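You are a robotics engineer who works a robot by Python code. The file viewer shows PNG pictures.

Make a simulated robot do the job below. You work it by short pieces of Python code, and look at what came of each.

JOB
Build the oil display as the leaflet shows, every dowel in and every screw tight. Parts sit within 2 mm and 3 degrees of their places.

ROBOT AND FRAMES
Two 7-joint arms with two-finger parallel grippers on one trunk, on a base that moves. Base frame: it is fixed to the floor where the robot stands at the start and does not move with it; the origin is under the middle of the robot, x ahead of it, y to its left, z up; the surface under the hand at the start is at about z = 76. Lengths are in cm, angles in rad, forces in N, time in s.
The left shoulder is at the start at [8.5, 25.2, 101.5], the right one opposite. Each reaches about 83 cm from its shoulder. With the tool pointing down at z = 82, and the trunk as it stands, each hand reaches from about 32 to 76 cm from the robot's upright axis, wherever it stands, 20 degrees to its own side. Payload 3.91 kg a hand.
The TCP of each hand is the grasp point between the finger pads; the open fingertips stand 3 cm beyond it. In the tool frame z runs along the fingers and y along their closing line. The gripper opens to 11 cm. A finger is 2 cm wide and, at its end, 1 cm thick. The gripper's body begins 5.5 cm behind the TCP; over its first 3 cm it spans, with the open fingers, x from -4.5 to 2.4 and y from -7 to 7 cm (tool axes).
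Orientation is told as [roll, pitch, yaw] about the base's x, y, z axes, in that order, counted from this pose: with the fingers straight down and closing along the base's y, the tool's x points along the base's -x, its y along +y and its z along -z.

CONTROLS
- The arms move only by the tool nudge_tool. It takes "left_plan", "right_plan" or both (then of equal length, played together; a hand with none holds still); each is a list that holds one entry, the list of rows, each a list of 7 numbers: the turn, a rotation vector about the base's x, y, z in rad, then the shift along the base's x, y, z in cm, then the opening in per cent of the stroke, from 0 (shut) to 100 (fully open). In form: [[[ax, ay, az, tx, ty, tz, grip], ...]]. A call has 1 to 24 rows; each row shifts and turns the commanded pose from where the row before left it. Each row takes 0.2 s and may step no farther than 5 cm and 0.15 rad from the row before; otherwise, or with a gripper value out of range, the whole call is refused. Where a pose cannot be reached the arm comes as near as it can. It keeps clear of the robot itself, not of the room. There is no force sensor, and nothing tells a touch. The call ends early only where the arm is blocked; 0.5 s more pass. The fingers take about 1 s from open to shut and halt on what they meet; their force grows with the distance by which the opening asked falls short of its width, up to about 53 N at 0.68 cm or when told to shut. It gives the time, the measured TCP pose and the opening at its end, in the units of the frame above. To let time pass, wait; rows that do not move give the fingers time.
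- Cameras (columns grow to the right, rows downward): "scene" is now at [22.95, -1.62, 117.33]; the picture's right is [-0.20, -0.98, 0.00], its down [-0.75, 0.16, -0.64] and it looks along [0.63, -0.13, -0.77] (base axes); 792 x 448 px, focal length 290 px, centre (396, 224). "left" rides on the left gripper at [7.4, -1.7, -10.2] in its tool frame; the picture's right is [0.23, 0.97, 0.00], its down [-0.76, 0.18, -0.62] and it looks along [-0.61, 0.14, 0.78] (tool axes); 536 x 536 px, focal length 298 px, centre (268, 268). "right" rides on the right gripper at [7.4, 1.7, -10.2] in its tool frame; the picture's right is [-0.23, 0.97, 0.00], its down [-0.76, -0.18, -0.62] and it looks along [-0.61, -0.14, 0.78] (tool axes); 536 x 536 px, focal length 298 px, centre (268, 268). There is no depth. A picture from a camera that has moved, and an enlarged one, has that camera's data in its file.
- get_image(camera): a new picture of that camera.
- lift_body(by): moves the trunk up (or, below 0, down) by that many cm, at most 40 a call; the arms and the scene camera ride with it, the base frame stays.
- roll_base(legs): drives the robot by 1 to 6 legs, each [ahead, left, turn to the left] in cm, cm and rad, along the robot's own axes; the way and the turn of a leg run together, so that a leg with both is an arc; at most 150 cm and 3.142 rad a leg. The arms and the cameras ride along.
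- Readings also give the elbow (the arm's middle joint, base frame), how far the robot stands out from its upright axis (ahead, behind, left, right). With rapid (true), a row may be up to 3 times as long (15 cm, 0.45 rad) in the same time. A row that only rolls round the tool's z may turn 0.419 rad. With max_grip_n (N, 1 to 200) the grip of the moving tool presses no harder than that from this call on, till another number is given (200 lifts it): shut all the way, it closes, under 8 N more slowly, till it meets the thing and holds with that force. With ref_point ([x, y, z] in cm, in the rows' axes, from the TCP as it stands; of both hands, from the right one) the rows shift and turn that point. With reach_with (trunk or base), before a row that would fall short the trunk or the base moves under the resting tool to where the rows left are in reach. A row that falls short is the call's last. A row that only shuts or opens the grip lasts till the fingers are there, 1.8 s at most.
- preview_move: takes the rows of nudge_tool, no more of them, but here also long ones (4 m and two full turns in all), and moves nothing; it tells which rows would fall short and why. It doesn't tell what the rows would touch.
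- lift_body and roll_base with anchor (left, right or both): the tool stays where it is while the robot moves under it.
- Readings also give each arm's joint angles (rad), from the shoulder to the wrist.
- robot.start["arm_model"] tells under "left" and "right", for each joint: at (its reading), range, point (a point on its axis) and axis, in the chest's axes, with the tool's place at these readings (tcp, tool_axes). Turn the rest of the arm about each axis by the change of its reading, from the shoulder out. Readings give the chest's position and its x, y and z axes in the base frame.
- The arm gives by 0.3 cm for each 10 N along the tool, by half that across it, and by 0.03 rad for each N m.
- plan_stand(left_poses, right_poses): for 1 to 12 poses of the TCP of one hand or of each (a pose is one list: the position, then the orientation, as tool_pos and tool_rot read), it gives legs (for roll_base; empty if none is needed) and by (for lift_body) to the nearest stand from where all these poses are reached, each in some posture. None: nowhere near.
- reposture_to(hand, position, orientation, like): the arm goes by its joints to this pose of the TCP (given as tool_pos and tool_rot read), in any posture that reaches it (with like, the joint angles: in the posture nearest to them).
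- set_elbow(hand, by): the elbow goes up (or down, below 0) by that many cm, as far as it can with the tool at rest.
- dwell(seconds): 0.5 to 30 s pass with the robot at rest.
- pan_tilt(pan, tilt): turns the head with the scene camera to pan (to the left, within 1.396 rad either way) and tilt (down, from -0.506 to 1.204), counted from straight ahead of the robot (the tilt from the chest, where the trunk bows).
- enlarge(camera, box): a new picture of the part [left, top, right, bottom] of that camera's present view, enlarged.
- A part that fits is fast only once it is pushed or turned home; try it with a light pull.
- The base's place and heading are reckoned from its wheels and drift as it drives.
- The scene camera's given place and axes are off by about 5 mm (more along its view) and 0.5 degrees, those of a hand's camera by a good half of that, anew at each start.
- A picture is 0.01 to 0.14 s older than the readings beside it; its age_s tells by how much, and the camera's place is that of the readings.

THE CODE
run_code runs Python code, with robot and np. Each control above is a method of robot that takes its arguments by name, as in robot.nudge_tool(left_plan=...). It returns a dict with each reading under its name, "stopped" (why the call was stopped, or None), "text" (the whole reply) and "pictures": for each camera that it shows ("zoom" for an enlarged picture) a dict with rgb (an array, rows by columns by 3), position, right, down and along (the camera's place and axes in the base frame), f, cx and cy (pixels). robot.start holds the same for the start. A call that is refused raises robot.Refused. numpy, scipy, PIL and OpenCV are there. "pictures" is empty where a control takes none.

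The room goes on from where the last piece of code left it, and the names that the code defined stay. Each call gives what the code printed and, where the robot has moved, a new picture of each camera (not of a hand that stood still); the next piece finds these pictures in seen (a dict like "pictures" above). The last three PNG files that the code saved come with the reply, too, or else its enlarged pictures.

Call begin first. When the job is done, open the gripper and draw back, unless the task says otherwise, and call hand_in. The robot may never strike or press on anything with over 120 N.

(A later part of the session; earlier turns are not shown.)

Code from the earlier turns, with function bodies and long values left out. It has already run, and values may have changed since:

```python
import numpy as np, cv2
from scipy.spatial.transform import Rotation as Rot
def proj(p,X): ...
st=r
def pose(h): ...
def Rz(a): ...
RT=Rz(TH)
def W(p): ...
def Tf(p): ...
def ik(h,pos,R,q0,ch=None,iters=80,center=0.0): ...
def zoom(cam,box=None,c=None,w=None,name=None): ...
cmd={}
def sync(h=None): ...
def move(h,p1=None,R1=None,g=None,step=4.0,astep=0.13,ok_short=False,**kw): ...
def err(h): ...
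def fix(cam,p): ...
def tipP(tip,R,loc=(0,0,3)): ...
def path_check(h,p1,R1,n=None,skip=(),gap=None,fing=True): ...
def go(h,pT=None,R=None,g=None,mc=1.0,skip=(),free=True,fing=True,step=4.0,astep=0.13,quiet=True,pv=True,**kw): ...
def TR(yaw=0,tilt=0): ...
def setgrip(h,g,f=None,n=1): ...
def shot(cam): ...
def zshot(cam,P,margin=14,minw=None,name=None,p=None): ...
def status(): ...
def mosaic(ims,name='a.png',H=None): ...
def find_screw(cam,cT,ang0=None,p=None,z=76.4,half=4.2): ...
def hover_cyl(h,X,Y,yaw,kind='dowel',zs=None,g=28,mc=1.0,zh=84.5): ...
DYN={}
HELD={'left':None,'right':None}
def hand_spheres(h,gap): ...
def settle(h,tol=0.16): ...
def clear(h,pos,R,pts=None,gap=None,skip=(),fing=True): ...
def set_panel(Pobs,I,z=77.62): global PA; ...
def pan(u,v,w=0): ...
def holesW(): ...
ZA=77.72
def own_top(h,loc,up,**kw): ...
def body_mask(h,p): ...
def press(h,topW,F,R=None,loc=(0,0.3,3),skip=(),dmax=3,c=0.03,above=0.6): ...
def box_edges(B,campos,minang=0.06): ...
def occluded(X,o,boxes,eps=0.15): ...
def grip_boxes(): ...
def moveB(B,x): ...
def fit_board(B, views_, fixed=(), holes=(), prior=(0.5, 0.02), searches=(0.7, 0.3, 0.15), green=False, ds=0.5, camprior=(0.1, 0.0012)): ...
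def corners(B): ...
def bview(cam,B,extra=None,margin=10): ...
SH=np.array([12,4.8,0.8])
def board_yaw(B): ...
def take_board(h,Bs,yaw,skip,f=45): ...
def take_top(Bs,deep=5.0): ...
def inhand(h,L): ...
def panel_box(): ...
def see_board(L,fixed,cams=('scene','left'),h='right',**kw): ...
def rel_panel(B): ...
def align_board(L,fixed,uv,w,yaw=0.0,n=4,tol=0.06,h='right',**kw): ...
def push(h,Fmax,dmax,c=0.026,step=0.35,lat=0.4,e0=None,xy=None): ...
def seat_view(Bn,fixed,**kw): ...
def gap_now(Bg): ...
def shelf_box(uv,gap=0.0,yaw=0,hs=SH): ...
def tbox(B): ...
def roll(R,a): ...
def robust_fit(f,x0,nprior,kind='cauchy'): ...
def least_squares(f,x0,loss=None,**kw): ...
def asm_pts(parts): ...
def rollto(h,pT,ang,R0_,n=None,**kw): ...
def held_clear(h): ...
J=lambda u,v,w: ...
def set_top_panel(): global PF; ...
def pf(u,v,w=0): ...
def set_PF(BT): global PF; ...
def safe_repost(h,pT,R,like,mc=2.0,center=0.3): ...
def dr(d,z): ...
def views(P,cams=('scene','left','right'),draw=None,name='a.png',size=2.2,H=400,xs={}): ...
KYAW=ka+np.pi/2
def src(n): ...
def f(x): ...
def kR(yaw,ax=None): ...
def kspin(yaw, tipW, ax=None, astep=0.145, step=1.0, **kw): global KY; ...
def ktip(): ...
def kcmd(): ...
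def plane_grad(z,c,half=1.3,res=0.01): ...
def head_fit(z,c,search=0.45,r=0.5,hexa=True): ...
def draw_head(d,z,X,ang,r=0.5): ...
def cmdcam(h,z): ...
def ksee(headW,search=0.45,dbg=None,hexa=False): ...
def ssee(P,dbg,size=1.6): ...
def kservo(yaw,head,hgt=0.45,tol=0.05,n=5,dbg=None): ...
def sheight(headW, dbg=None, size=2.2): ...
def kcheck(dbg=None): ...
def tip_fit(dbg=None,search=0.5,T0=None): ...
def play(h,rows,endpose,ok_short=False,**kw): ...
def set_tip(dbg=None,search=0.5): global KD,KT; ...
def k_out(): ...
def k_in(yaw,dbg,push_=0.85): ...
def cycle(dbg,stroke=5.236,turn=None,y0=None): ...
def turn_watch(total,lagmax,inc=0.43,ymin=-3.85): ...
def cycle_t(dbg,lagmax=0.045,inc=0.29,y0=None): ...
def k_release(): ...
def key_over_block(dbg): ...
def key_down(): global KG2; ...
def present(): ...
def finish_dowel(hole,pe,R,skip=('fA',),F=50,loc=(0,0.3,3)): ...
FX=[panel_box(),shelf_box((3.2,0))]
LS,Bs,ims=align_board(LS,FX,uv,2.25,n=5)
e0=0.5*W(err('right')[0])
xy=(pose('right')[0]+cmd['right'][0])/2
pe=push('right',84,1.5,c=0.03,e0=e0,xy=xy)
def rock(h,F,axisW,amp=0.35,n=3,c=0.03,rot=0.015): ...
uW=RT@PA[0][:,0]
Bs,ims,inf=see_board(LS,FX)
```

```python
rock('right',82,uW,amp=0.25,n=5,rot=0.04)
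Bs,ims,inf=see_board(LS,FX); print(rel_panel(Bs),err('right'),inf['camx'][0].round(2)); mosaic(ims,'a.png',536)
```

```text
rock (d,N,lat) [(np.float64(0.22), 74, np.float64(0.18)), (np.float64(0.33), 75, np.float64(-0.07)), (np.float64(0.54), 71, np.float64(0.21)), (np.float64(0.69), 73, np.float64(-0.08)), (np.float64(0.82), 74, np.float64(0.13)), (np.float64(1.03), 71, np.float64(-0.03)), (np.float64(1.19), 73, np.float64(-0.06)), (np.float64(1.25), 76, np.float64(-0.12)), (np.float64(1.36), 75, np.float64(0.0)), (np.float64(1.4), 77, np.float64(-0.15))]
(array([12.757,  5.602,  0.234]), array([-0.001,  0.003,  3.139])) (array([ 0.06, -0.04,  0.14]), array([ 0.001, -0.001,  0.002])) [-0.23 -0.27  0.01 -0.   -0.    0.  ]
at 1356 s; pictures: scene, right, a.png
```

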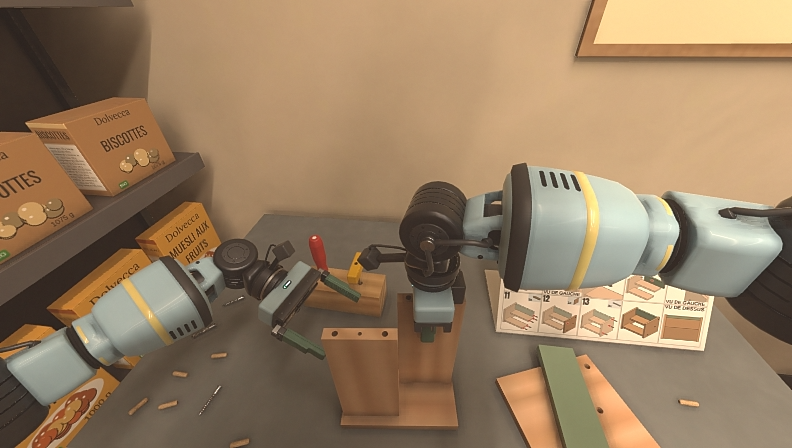

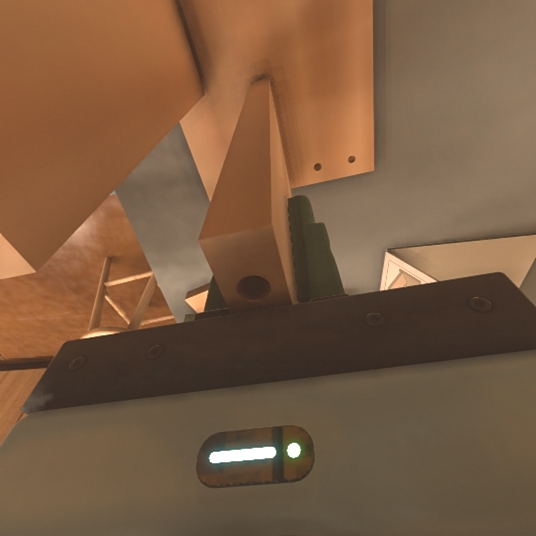

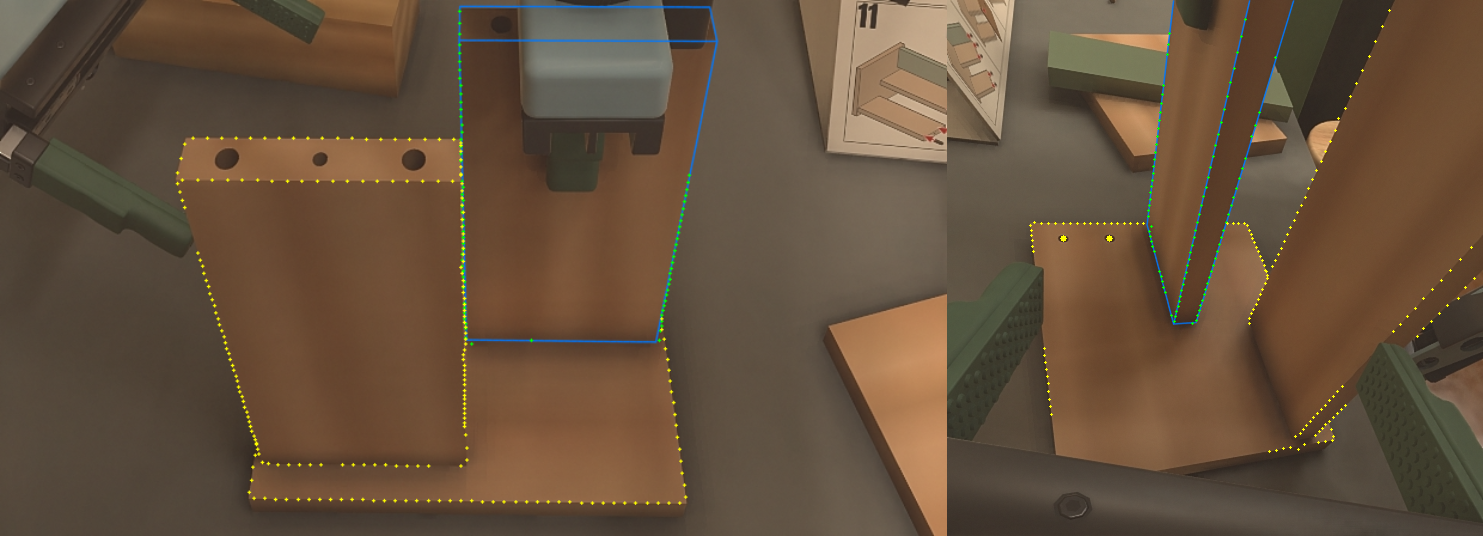

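```python
setgrip('right',36); HELD['right']=None; sync('right')
move('right',cmd['right'][0]+[0,0,11],step=2.5)
DYN['s2']=tbox(shelf_box((12.8,5.6),0.4)); DYN.pop('d3'); DYN.pop('d5')
go('right',(55,-14,108),TR(-1.5,0.4))
def locate_asm(parts=2):
    # head camera: top holes of the lower shelf and panel holes
    P=[pan(0,0,24),pan(6.4,0,24),pan(16.4,9.4,0),pan(16.4,12.7,0)]; A=[(0,0),(6.4,0),(16.4,9.4),(16.4,12.7)]
    z=zshot('scene',corners(panel_box()).tolist()+[pan(-1.6,0,24),pan(17.6,6,24)],margin=8); return z
z=locate_asm()
Bp,ims,inf=fit_board(panel_box(),[('scene',z),('left',fix('left',zoom('left',[90,0,450,360])))],prior=([.5,.5,.02],[.002,.002,.03]),camprior=(0.03,0.0005))
print(Tf(Bp[0]),inf['dx'],inf['n'])
def set_from_box(Bp):
    global PA
    x=Tf(Bp[1][:,0]); th=np.arctan2(x[1],x[0]); t=Tf(Bp[0])-Rz(th)@[8,6.3,0]; t[2]=ZA; PA=(Rz(th),t); DYN['A']=tbox(panel_box()); print('panel',round(th,4),t.round(2))
set_from_box(Bp); FX=[panel_box(),shelf_box((3.2,0))]
Bs,ims2,inf=fit_board(shelf_box((12.8,5.6),0.4),[('scene',z),('left',fix('left',zoom('left',[90,0,450,360])))],fixed=FX,holes=holesW()[6:])
print(rel_panel(Bs)); mosaic(ims2,'a.png',536)
```

```text
[54.055  7.26  76.918] [ 0.19  -0.289 -0.002 -0.    -0.002  0.   ] [(0, 0, 88), (1, 0, 77)]
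panel -1.4418 [46.78 14.38 77.72]
(array([12.829,  5.583,  0.195]), array([-0.   ,  0.004, -0.001]))
at 1361 s; pictures: scene, right, a.png
```

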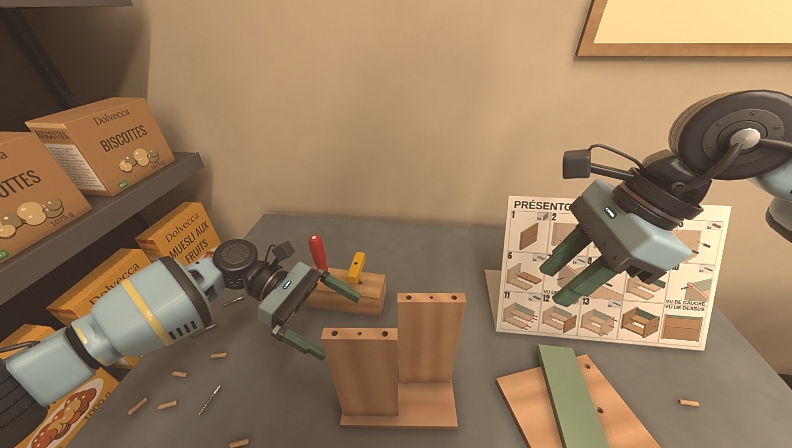

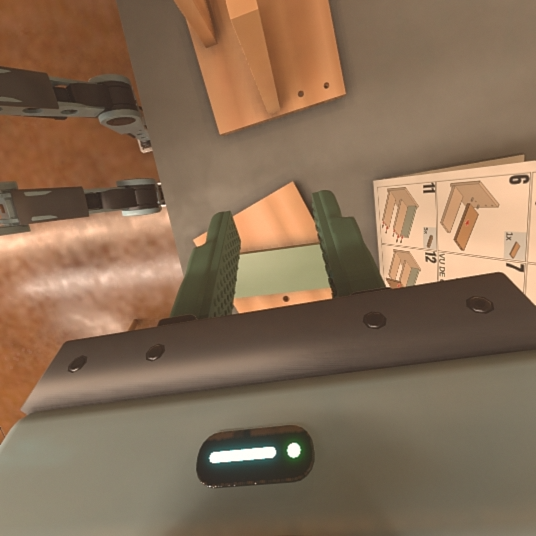

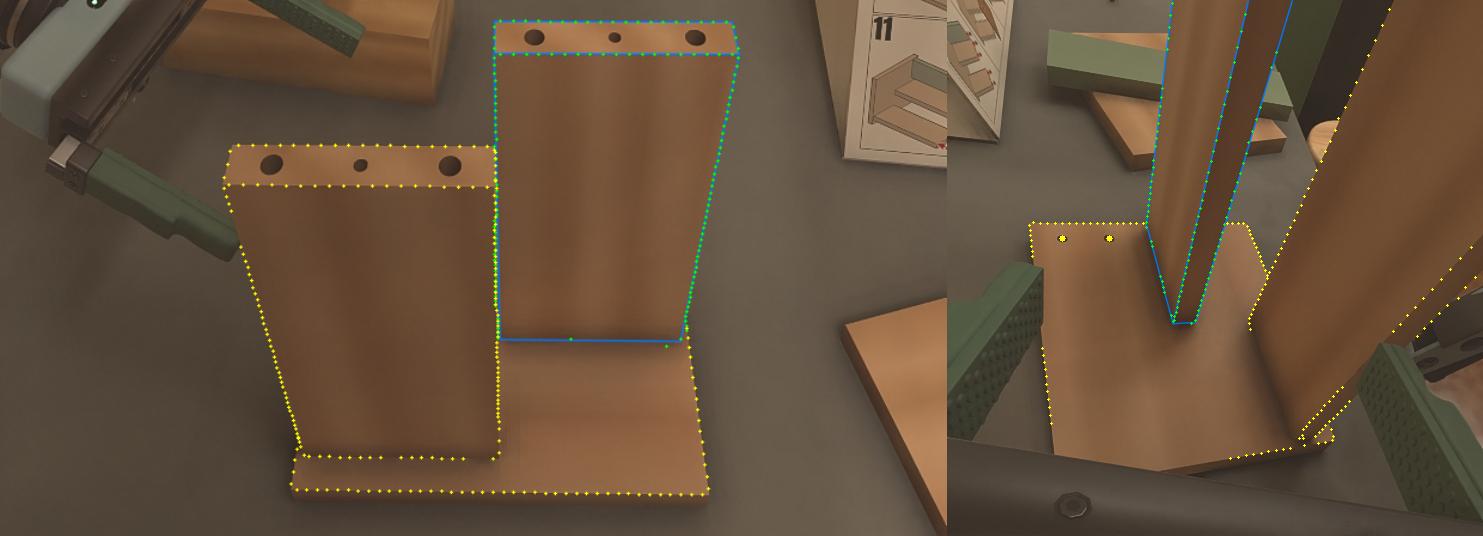

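```python
DYN['s1']=tbox(shelf_box((3.2,0))); DYN['s2']=tbox(shelf_box((12.8,5.6),0.25))
go('left',(56,30,98),TR(1.5,0.9),g=28,quiet=False); go('left',(54,38,96),TR(1.57,0.0))
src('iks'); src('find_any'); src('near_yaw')
ps=shot('scene'); SC=[]; ims=[]
for c in [(45.6,42.2),(58.8,52.6),(67.6,50.8),(66.6,40.8),(71.2,43.6)]:
    r,d=find_screw('left' if c[1]<45 and c[0]<60 else 'scene',c); SC.append(r); ims.append(d); print(np.round(r['c'],1),round(r['ang'],2),round(r['score'],2))
mosaic(ims,'a.png',300)
```

```text
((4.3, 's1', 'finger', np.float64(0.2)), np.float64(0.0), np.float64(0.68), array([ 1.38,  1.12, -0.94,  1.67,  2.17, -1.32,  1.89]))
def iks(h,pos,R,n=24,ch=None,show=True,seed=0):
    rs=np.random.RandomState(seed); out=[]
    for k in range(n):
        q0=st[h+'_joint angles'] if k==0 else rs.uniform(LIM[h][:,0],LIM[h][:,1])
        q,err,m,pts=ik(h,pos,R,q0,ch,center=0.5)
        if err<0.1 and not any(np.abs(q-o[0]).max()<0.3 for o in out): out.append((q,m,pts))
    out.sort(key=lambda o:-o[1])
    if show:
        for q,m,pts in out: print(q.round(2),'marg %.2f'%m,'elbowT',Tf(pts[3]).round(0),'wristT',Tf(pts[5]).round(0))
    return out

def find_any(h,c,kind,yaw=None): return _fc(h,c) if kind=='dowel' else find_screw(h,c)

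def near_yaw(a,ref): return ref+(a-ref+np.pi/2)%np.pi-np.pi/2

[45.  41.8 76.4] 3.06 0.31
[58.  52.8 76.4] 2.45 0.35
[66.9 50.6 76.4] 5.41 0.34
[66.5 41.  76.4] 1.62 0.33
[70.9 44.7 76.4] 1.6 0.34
at 1364 s; pictures: scene, left, a.png
```

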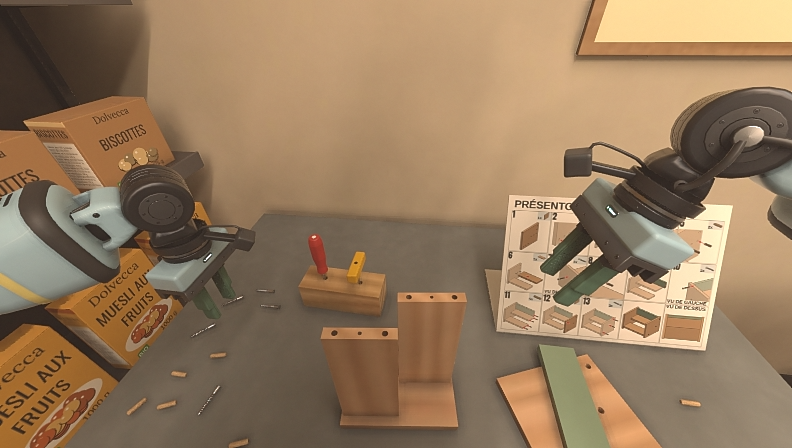

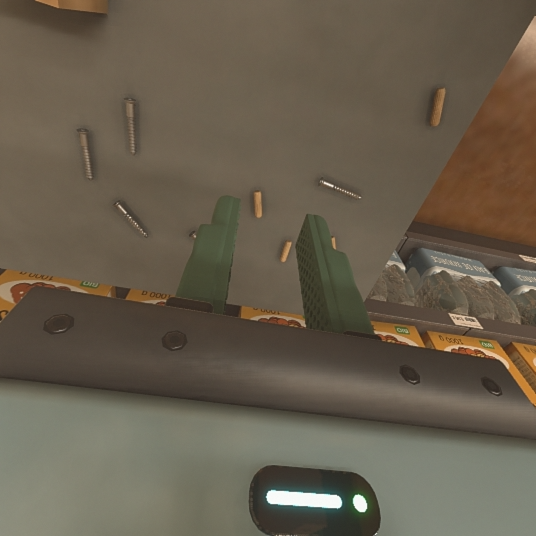

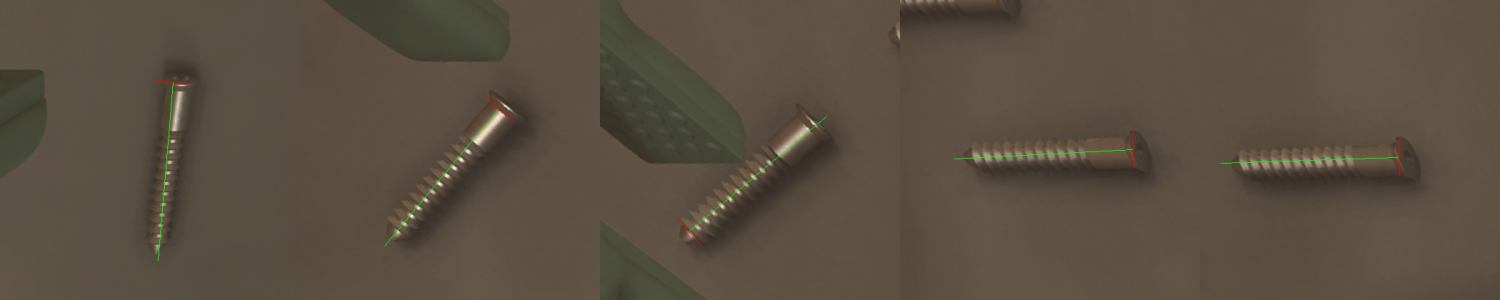

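```python
SC[2]['ang']=5.41-np.pi
for r in SC:
    for tl in (-0.45,-0.6):
        R=TR(r['ang'],tl); g=np.r_[r['c'][:2]-1.2*np.array([np.cos(r['ang']),np.sin(r['ang'])]),76.5]; p=tipP(W(g),R,(0.5,0,2.75))
        q,e,m,pts=ik('left',p,R,st['left_joint angles'],center=0.5,iters=150); print(r['c'][:2].round(),tl,round(e,2),round(m,2),q.round(2),clear('left',p,R,pts,gap=2)[:2])
for yaw in (1.57,2.0,2.4):
  for tl in (0.97,1.12):
    R=TR(yaw,tl); p=tipP(W((54,9.7,103)),R,(0.5,0,2.75)); q,e,m,pts=ik('left',p,R,st['left_joint angles'],center=0.3)
    S_,N_=hand_spheres('left',1); P_=Tf(p+S_[:,:3]@R.T); k=np.array(N_)!='finger'; print(yaw,tl,round(e,2),round(m,2),'lowest non-finger above 101.5:',(P_[k,2]-S_[k,3]).min().round(1)-101.5)
```

```text
[45. 42.] -0.45 12.75 0.0 [ 0.75  0.59 -0.19  1.67  0.68 -2.01  3.  ] [(7.1, 'table', 'body'), (10.7, 'block', 'cam')]
[45. 42.] -0.6 15.95 0.0 [ 2.26  0.69 -2.57  1.54  2.2  -1.17  3.  ] [(5.3, 'table', 'cam'), (9.4, 'block', 'cam')]
[58. 53.] -0.45 0.0 0.31 [ 1.69  0.82 -1.67  1.01  1.36 -1.58  2.69] [(7.1, 'table', 'body'), (10.2, 'block', 'cam')]
[58. 53.] -0.6 0.0 0.35 [ 1.72  0.69 -1.79  0.84  1.38 -1.65  2.66] [(5.3, 'table', 'cam'), (9.0, 'block', 'cam')]
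[67. 51.] -0.45 0.72 0.29 [ 1.65  0.4  -1.37  0.33  1.04 -1.56  2.24] [(6.2, 'red', 'fore'), (6.3, 'block', 'cam')]
[67. 51.] -0.6 2.24 0.08 [ 1.66  0.26 -1.49  0.12  1.02 -1.58  2.19] [(3.2, 'red', 'fore'), (5.1, 'block', 'cam')]
[66. 41.] -0.45 0.0 0.49 [ 1.68  0.62 -1.64  1.16  1.07 -1.52  2.26] [(-1.4, 'red', 'wrist'), (0.9, 'block', 'cam')]
[66. 41.] -0.6 0.0 0.42 [ 1.69  0.55 -1.71  1.12  1.   -1.59  2.32] [(-1.8, 'red', 'wrist'), (-1.1, 'block', 'cam')]
[71. 45.] -0.45 0.0 0.56 [ 1.65  0.51 -1.53  0.81  1.01 -1.44  2.  ] [(-1.9, 'red', 'cam'), (0.9, 'block', 'cam')]
[71. 45.] -0.6 0.0 0.51 [ 1.64  0.45 -1.56  0.78  0.89 -1.5   2.06] [(-3.4, 'red', 'wrist'), (-1.1, 'block', 'cam')]
1.57 0.97 0.0 0.54 lowest non-finger above 101.5: 2.0
1.57 1.12 0.0 0.55 lowest non-finger above 101.5: 0.5999999999999943
2.0 0.97 0.0 0.05 lowest non-finger above 101.5: 2.0
2.0 1.12 0.0 0.11 lowest non-finger above 101.5: 0.5999999999999943
2.4 0.97 0.0 0.04 lowest non-finger above 101.5: 2.0
2.4 1.12 0.0 0.02 lowest non-finger above 101.5: 0.5999999999999943
at 1364 s; pictures: none, as the robot has not moved
```

```python
yawA=np.arctan2(PA[0][1,0],PA[0][0,0]); RV=TR(yawA,np.pi/2)
go('right',(52,-16,98),TR(yawA,1.1),g=45,quiet=False)
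go('right',Tf(pan(23,5.6,10)),RV,quiet=False); settle('right')
z=fix('right',zoom('right',[100,0,440,340])); FX=[panel_box(),shelf_box((3.2,0))]
Bs,ims,inf=fit_board(shelf_box((12.8,5.6),0.25),[('right',cmdcam('right',z))],camprior=(0.01,0.0003),prior=(0.4,0.01)); print(rel_panel(Bs),inf['n'],inf['sd'])
mosaic(ims,'a.png',448); status()
```

```text
((9.7, 's2', 'finger', np.float64(0.4)), np.float64(0.0), np.float64(0.63), array([ 1.53,  1.09, -1.26,  1.88, -0.78,  1.  , -1.29]))
((2.9, 's2', 'finger', np.float64(1.0)), np.float64(0.0), np.float64(0.95), array([ 1.17,  0.7 , -1.15,  1.43, -0.45,  1.05, -1.84]))
(array([12.99 ,  5.623,  0.497]), array([ 0.004, -0.005,  0.002])) [(0, 0, 97)] [0.016 0.116 0.33  0.009 0.001 0.001]
left [53.96 37.95 96.3 ] rpy [0.   0.   1.57] gap 3.1 q [1.625, 1.147, -1.147, 1.913, 1.461, -1.698, 2.302] elb [ 29.  56. 112.] [(6.6, 'rack', 'elbow'), (14.2, 'red', 'body')]
right [55.27 -7.81 87.79] rpy [2.5  1.57 1.06] gap 4.99 q [1.152, 0.688, -1.131, 1.412, -0.459, 1.066, -1.845] elb [ 33. -43.  97.] [(3.0, 's2', 'finger'), (3.2, 'rail', 'wrist')]
at 1367 s; pictures: scene, right, a.png
```

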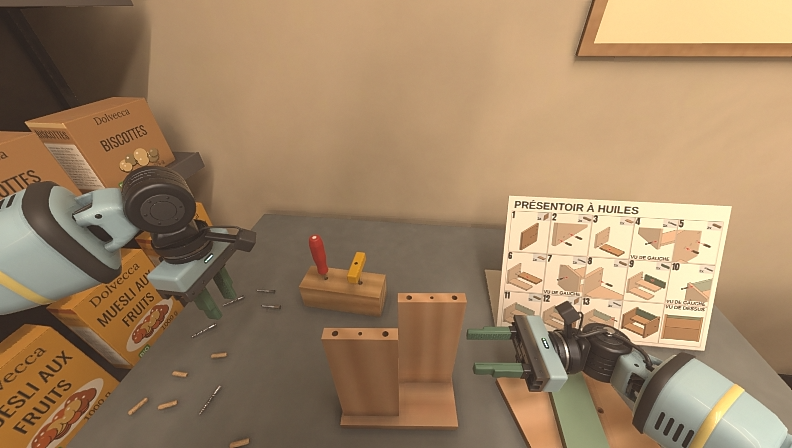

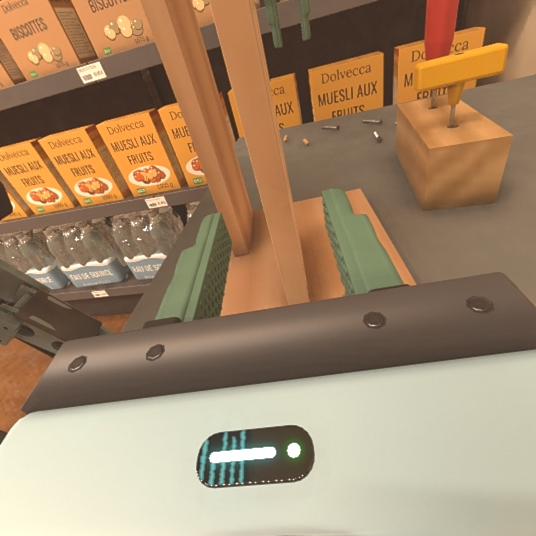

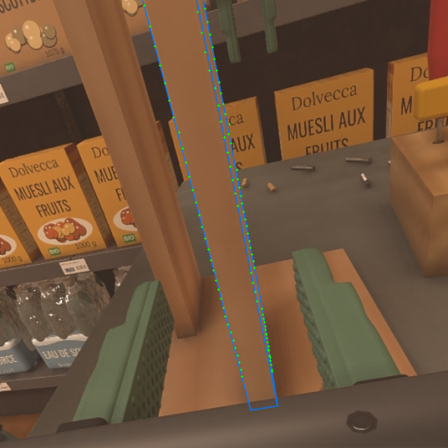

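```python
go('right',Tf(pan(13.2,5.6,10)),RV,skip=('fs2','fs1'),step=2.5,mc=0.5,quiet=False)
g=setgrip('right',0,f=200); print(g,err('right')); assert 1.4<g<1.7
p,R=pose('right'); GP=(R.T@(pan(0,0,0)-p),R.T@RT@PA[0]); print(GP)
HELD['right']=GP[0]+asm_pts(2)@GP[1].T
for k in ('A','s1','s2'): DYN.pop(k,None)
pT=Tf(cmd['right'][0])
rollto('right',(pT[0],pT[1],91),0,RV,skip=('htable',))
def test_path(wps):
    c0=cmd['right']; q0=list(st['right_joint angles'])
    for p_,a in wps:
        w=path_check('right',W(p_),RV@Rz(a),gap=1.6); print(p_,a,w); cmd['right']=(W(p_),RV@Rz(a)); st['right_joint angles']=list(w[3])
    cmd['right']=c0; st['right_joint angles']=q0
FLIP=[((51,4,101),0),((51,4,101),0.6),((51,4,102),1.3),((52,4,102),2.05),((54,5,102),2.6),((54,8,100),np.pi),((54,9.5,93),np.pi)]
test_path(FLIP)
```

```text
((1.1, 's2', 'body', np.float64(1.0)), np.float64(0.0), np.float64(0.92), array([ 1.17,  0.52, -1.2 ,  1.45, -0.53,  0.86, -1.8 ]))
1.58 (array([0.02, 0.02, 0.  ]), array([ 0.   , -0.001,  0.001]))
(array([-9.988, -5.644, 13.193]), array([[-0.   , -0.002,  1.   ],
       [-0.002,  1.   ,  0.002],
       [-1.   , -0.002, -0.   ]]))
((4.7, 'rail', 'fore', np.float64(0.5)), np.float64(0.0), np.float64(0.96), array([ 1.22,  0.56, -1.21,  1.54, -0.53,  0.81, -1.72]))
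(51, 4, 101) 0 ((5.9, 'table', 'held', np.float64(0.25)), np.float64(0.0), np.float64(0.67), array([ 1.38,  0.64, -1.25,  1.84, -0.57,  0.6 , -1.46]))
(51, 4, 101) 0.6 ((10.2, 'table', 'held', np.float64(1.0)), np.float64(0.0), np.float64(0.67), array([ 1.49,  0.66, -1.38,  1.84, -0.38,  0.55, -1.01]))
(51, 4, 102) 1.3 ((10.4, 'table', 'held', np.float64(0.2)), np.float64(0.0), np.float64(0.65), array([ 1.63,  0.68, -1.54,  1.86, -0.14,  0.52, -0.49]))
(52, 4, 102) 2.05 ((9.3, 'key', 'held', np.float64(1.0)), np.float64(0.0), np.float64(0.69), array([ 1.77,  0.66, -1.71,  1.82,  0.13,  0.54,  0.05]))
(54, 5, 102) 2.6 ((4.2, 'key', 'held', np.float64(1.0)), np.float64(0.0), np.float64(0.73), array([ 1.87,  0.59, -1.83,  1.73,  0.32,  0.6 ,  0.47]))
(54, 8, 100) 3.141592653589793 ((4.0, 'key', 'held', np.float64(0.25)), np.float64(0.0), np.float64(0.64), array([ 1.9 ,  0.48, -1.93,  1.67,  0.51,  0.6 ,  0.84]))
(54, 9.5, 93) 3.141592653589793 ((3.0, 'table', 'held', np.float64(1.0)), np.float64(0.0), np.float64(0.63), array([ 1.75,  0.39, -1.94,  1.51,  0.48,  0.66,  0.75]))
at 1371 s; pictures: scene, right
```

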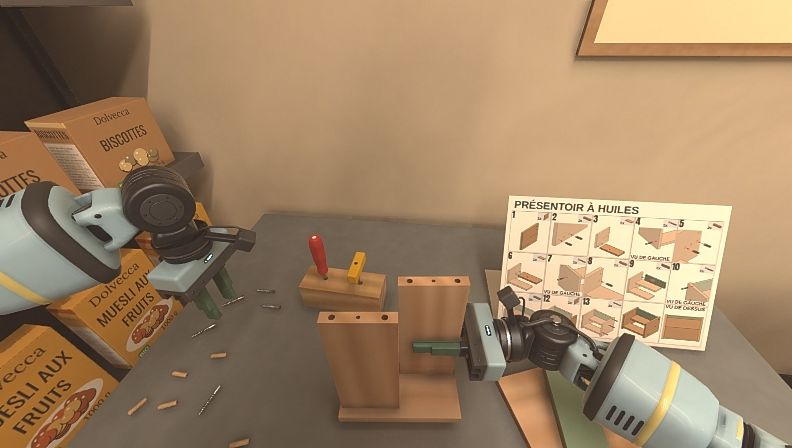

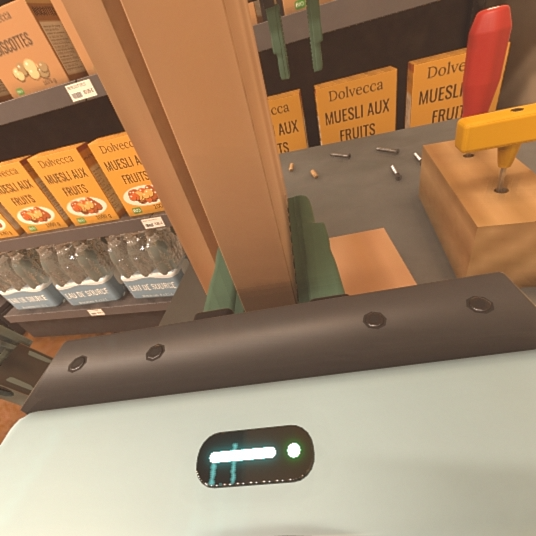

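```python
for p_,a in FLIP: rollto('right',p_,a,RV)
def flipped_boxes(parts,gap=0):
    R=PF[1]; B=[(pf(8,6.3,-0.8),R,np.array([10,8.5,0.8]))]
    Rs=np.c_[R[:,2],R[:,0],R[:,1]]
    B.append((pf(3.2,0,12),Rs,SH))
    if parts>=2: B.append((pf(12.8,5.6,12+(gap if parts==2 else 0)),Rs,SH))
    if parts>=3: B.append((pf(16.4,11.1,12+gap),np.c_[R[:,2],R[:,1],-R[:,0]],np.array([12,3.3,.8])))
    return B
set_top_panel()
go('left',(52,38,104),TR(1.57,1.0),quiet=False)
B=flipped_boxes(2)
BT,ims,inf=fit_board(B[0],[bview('scene',B[0]),('left',shot('left'))],prior=(0.5,0.03)); print(inf['dx'],inf['n'],Tf(BT[1][:,2]))
mosaic(ims,'a.png',448)
```

```text
((5.9, 'table', 'held', np.float64(0.25)), np.float64(0.0), np.float64(0.67), array([ 1.38,  0.64, -1.25,  1.84, -0.57,  0.6 , -1.46]))
((10.2, 'table', 'held', np.float64(1.0)), np.float64(0.0), np.float64(0.67), array([ 1.5 ,  0.66, -1.4 ,  1.85, -0.36,  0.55, -1.03]))
((10.4, 'table', 'held', np.float64(0.2)), np.float64(0.0), np.float64(0.65), array([ 1.63,  0.68, -1.54,  1.86, -0.13,  0.51, -0.5 ]))
((9.3, 'key', 'held', np.float64(1.0)), np.float64(0.0), np.float64(0.69), array([ 1.79,  0.66, -1.74,  1.82,  0.18,  0.54,  0.01]))
((4.2, 'key', 'held', np.float64(1.0)), np.float64(0.0), np.float64(0.72), array([ 1.88,  0.59, -1.84,  1.73,  0.34,  0.6 ,  0.45]))
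((4.0, 'key', 'held', np.float64(0.25)), np.float64(0.0), np.float64(0.61), array([ 1.92,  0.47, -1.96,  1.67,  0.55,  0.61,  0.8 ]))
((3.0, 'table', 'held', np.float64(1.0)), np.float64(0.0), np.float64(0.61), array([ 1.76,  0.39, -1.96,  1.52,  0.51,  0.66,  0.73]))
((3.4, 'rack', 'elbow', np.float64(1.0)), np.float64(0.0), np.float64(0.41), array([ 1.41,  1.4 , -0.95,  1.69,  2.45, -1.38,  1.76]))
[-0.094 -0.094  0.147  0.003 -0.002 -0.003] [(0, 0, 185), (1, 0, 70)] [ 0.     0.003 -1.   ]
at 1389 s; pictures: scene, right, left, a.png
```

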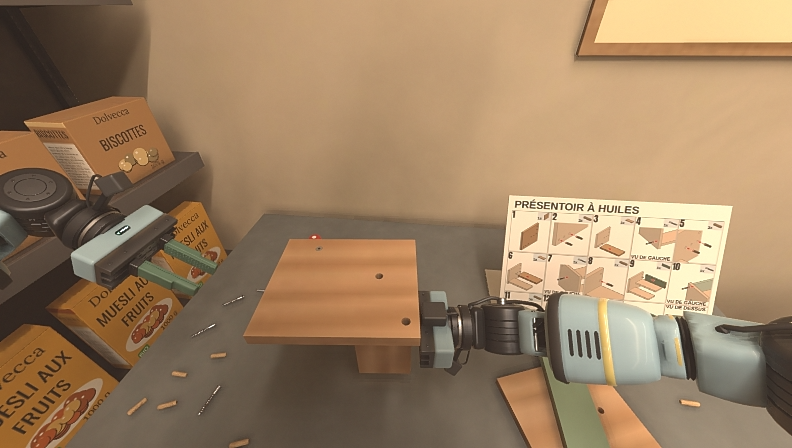

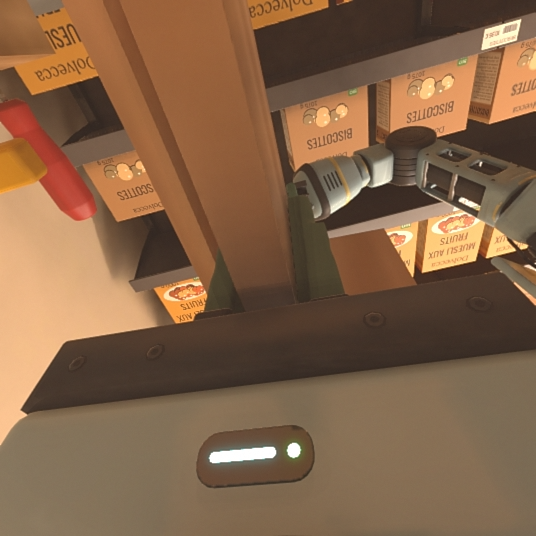

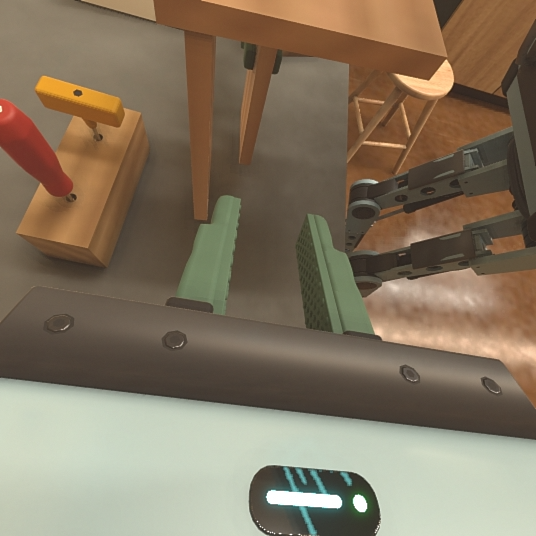

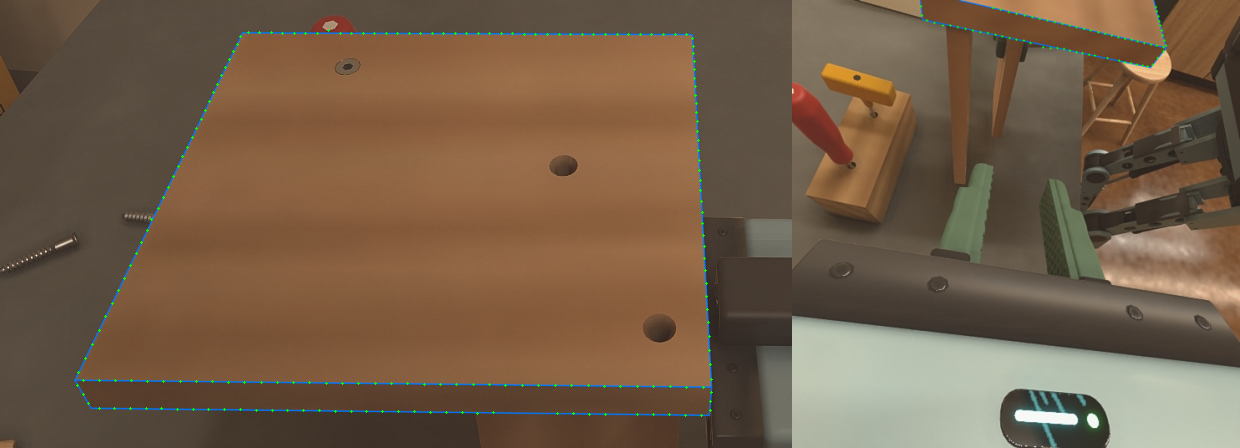

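```python
def set_flipped(parts,gap=0):
    for k,b in zip(('A','s1','s2','s3'),flipped_boxes(parts,gap)): DYN[k]=tbox(b)
rollto('right',(53,8,93),np.pi,RV)
set_top_panel(); PF=(PF[0]-[0,0,3],PF[1]); set_flipped(2)
for z in (90.3,99,110):
    p=W((71.05,18.8,z)); R=TR(KYAW); q,e,m,pts=ik('left',p,R,[2.0,.35,-1.6,1.05,1.6,-1.5,2.2]); print(z,clear('left',p,R,pts,gap=11,skip=('key',))[:3])
q,e,m,pts=ik('left',W((53,8.4,119)),TR(1.6),[2.6,.38,-1.8,1.55,2.1,-1.6,2.7]); print(q.round(2),m)
for z in (91.3,90.7,90.3,90.0,89.8):
    move('right',W((53,8,z)),step=0.5); e=err('right'); print(z,e)
    if e[0][2]>0.15: break
set_top_panel(); set_flipped(2); print(Tf(pf(12.8,5.6,-1.6)))
```

```text
((3.0, 'table', 'held', np.float64(0.5)), np.float64(0.0), np.float64(0.62), array([ 1.76,  0.45, -1.95,  1.58,  0.48,  0.65,  0.72]))
90.3 [(2.5, 'A', 'fore'), (3.0, 'red', 'body'), (4.5, 's1', 'fore')]
99 [(4.3, 'A', 'finger'), (5.9, 's1', 'finger'), (7.1, 'red', 'finger')]
110 [(7.2, 'A', 'finger'), (9.3, 's1', 'finger'), (13.8, 'red', 'finger')]
[ 2.65  0.37 -1.76  1.61  2.18 -1.62  2.8 ] 0.20192817860107404
91.3 (array([-0.08,  0.11, -0.04]), array([ 0.   ,  0.001, -0.004]))
90.7 (array([ 0.15, -0.13, -0.12]), array([-0.   ,  0.   ,  0.001]))
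90.3 (array([ 0.22, -0.  ,  0.07]), array([ 0.002,  0.   , -0.004]))
90.0 (array([0.01, 0.04, 0.11]), array([ 0.001,  0.001, -0.001]))
89.8 (array([ 0.06, -0.06,  0.08]), array([ 0.001,  0.002, -0.002]))
[ 53.093   8.317 101.48 ]
at 1393 s; pictures: scene, right
```

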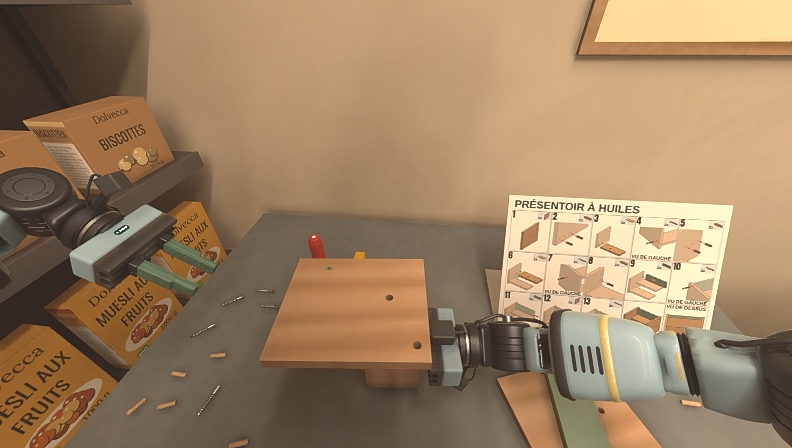

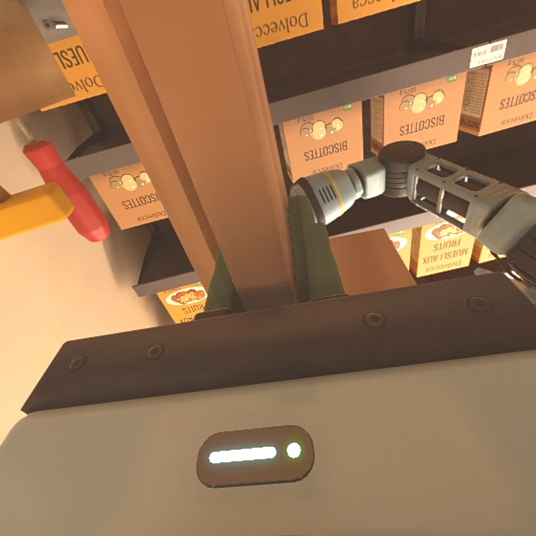

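```python
B=flipped_boxes(2)
BT,ims,inf=fit_board(B[0],[bview('scene',B[0]),('left',shot('left'))],prior=(0.5,0.03)); print(inf['dx'],inf['n'],Tf(BT[1][:,2]))
set_PF(BT); set_flipped(2); tg=pf(12.8,5.6,-1.6); print(Tf(tg))
def pick_screw_lean(c,tl=-0.6,zs=None,g=20,off=-1.2):
    r,d=hover_cyl('left',c['c'][0],c['c'][1],c['ang'],'screw',zs=zs,g=g,zh=85)
    y=r['yaw']
    if np.cos(y-r['ang'])<0: print('direction disagrees',y,r['ang'])
    gp=np.r_[r['c'][:2]+off*np.array([np.cos(y),np.sin(y)]),76.52]; R=TR(y,tl)
    return r,d,gp,R
go('left',(54,42,100),TR(1.8,0.3),g=20,quiet=False)
r,d,gp,R=pick_screw_lean(SC[1],zs=95); mosaic([d],'a.png',400); status()
```

```text
[-0.069 -0.048  0.221  0.002 -0.003 -0.002] [(0, 0, 185), (1, 0, 96)] [-0.     0.002 -1.   ]
[ 53.011   8.265 101.696]
((3.4, 'rack', 'elbow', np.float64(0.2)), np.float64(0.0), np.float64(0.45), array([ 1.56,  1.31, -0.98,  1.82,  1.73, -1.56,  2.29]))
{'c': array([58.23, 52.81, 76.4 ]), 'ang': np.float64(2.41), 'score': np.float64(0.35), 'yaw': np.float64(2.41)}
left [58.29 52.44 85.01] rpy [-0.   -0.    2.45] gap 2.23 q [1.45, 1.157, -1.168, 1.41, 1.377, -1.436, 2.669] elb [ 28.  56. 109.] [(6.5, 'rack', 'elbow'), (14.5, 'table', 'body')]
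right [53.05  7.9  89.87] rpy [-1.59 -1.57 -2.99] gap 1.58 q [1.721, 0.41, -1.991, 1.503, 0.517, 0.703, 0.667] elb [ 44. -34. 106.] [(-0.3, 'A', 'held'), (-0.3, 's1', 'held')]
at 1398 s; pictures: scene, right, left, a.png
```

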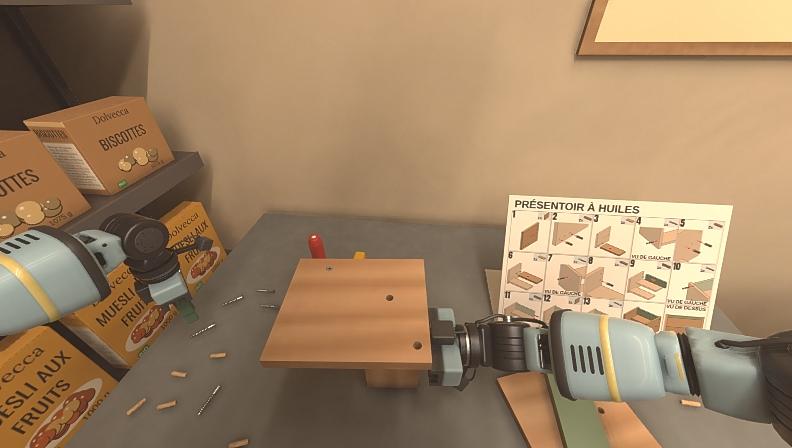

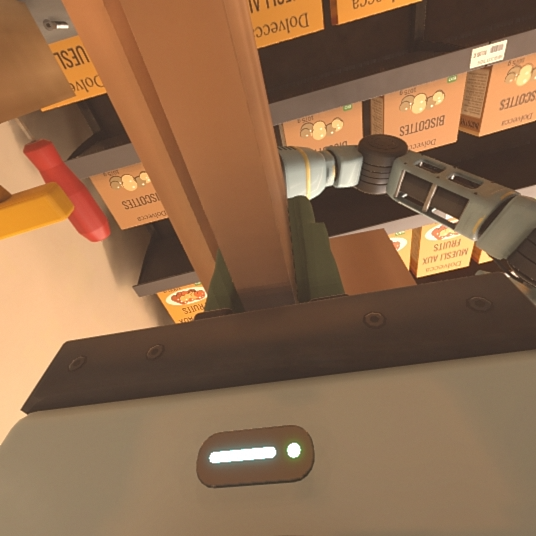

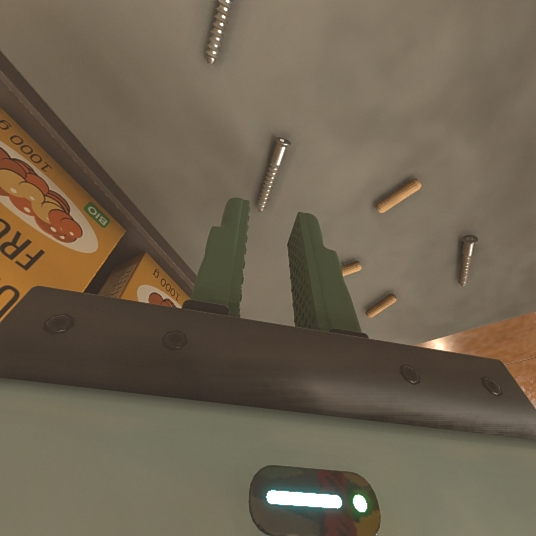

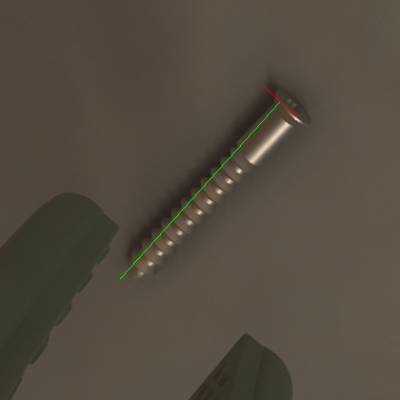

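```python
def grab_lean(c,y,tl=-0.6,off=-1.35,zc=76.17):
    ax=np.array([np.cos(y),np.sin(y),0]); cp_=np.r_[c[:2],zc]+off*ax; R=TR(y,tl); loc=(1,0,3)
    go('left',Tf(tipP(W(cp_+[0,0,4]),R,loc)),R,quiet=False); go('left',Tf(tipP(W(cp_+[0,0,1.2]),R,loc)),R,step=1.5); settle('left')
    return cp_,R,loc
c=r['c']+[0,-0.28,0]; y=2.40
cp_,R,loc=grab_lean(c,y)
z=cmdcam('left',zoom('left',[208,120,338,250])); d=z['rgb'].copy(); ax=np.array([np.cos(y),np.sin(y),0]); c3=np.r_[c[:2],76.45]
for s in (-2.5,-1.35,0,2.5): cv2.drawMarker(d,tuple(int(k) for k in proj(z,W(c3+s*ax))),(0,255,0),cv2.MARKER_CROSS,10)
dbg=[d]; ssee(W(c3),dbg,3); mosaic(dbg,'a.png',448); status()
```

```text
((7.7, 'rack', 'elbow', np.float64(0.2)), np.float64(0.0), np.float64(0.14), array([ 1.61,  0.76, -1.39,  0.99,  1.09, -1.86,  2.62]))
left [59.75 51.13 80.57] rpy [ 0.01 -0.6   2.4 ] gap 2.23 q [1.569, 0.726, -1.403, 0.923, 1.086, -1.803, 2.606] elb [ 38.  47. 105.] [(6.8, 'table', 'cam'), (8.6, 'block', 'cam')]
right [53.03  7.92 89.87] rpy [ 2.73 -1.57 -1.04] gap 1.58 q [1.717, 0.408, -1.993, 1.497, 0.515, 0.707, 0.665] elb [ 44. -34. 106.] [(-0.3, 'A', 'held'), (-0.3, 's1', 'held')]
at 1400 s; pictures: scene, right, left, a.png
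```

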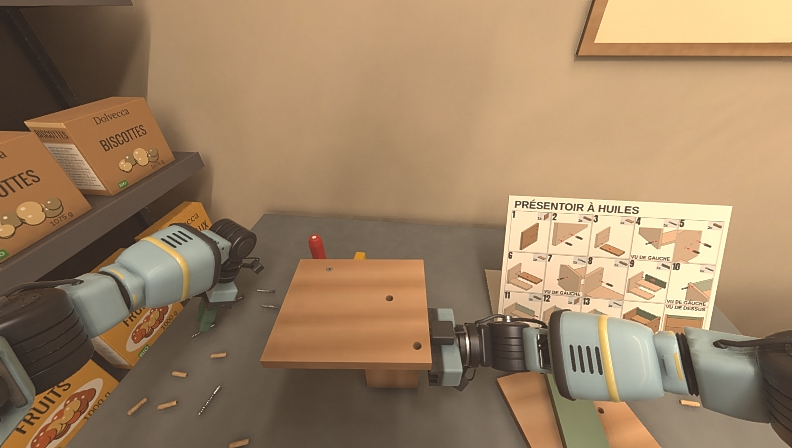

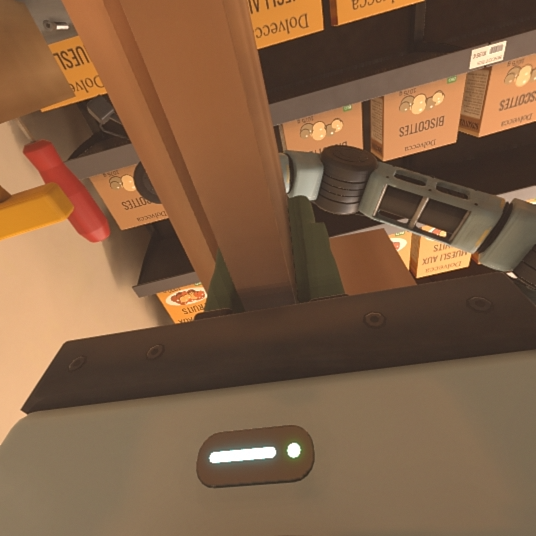

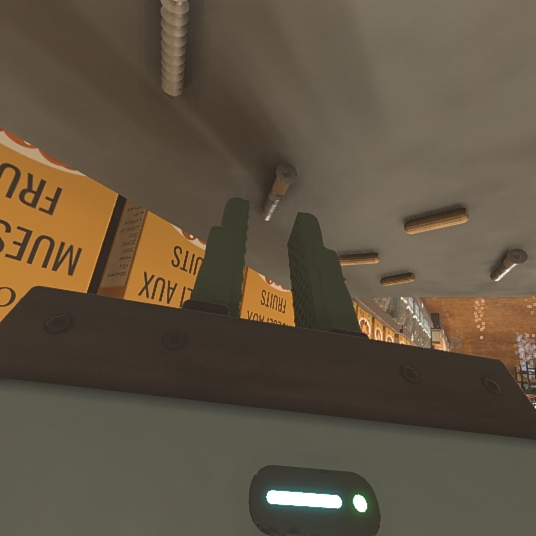

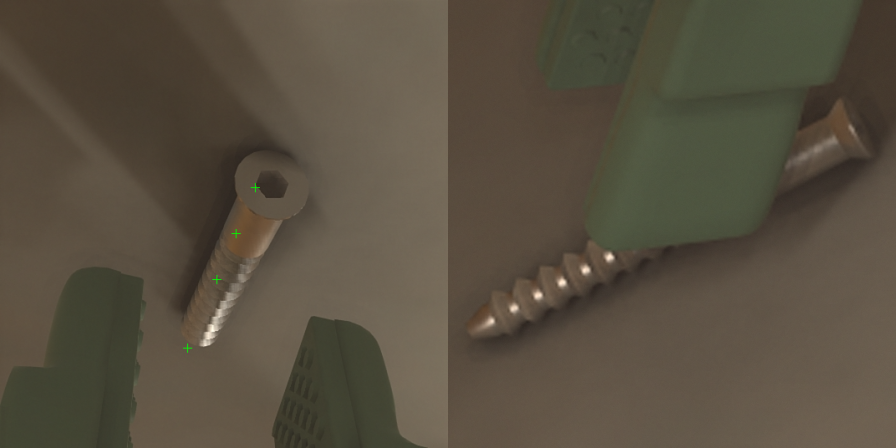

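```python
def close_lean(dy=0.0,f=25):
    p,R=cmd['left']; move('left',p+R@[0,dy,0]+[0,0,-0.6],step=0.6); move('left',cmd['left'][0]+[0,0,-0.62],step=0.4); print(err('left'),Tf(pose('left')[0]+pose('left')[1]@[1,0,3]))
    g=setgrip('left',0,f=f); move('left',cmd['left'][0]+[0,0,5],step=1.5); print('gap',g,st['left_finger_gap'])
close_lean(0.22)
p,R=pose('left'); Z=views(p+R@[0.3,0,3.2],cams=('scene','left'),size=3.2,H=500)
```

```text
(array([-0.08, -0.04, -0.22]), array([-0.003, -0.001, -0.001])) [58.968 51.427 75.977]
gap 0.57 0.57
at 1405 s; pictures: scene, right, left, a.png
```

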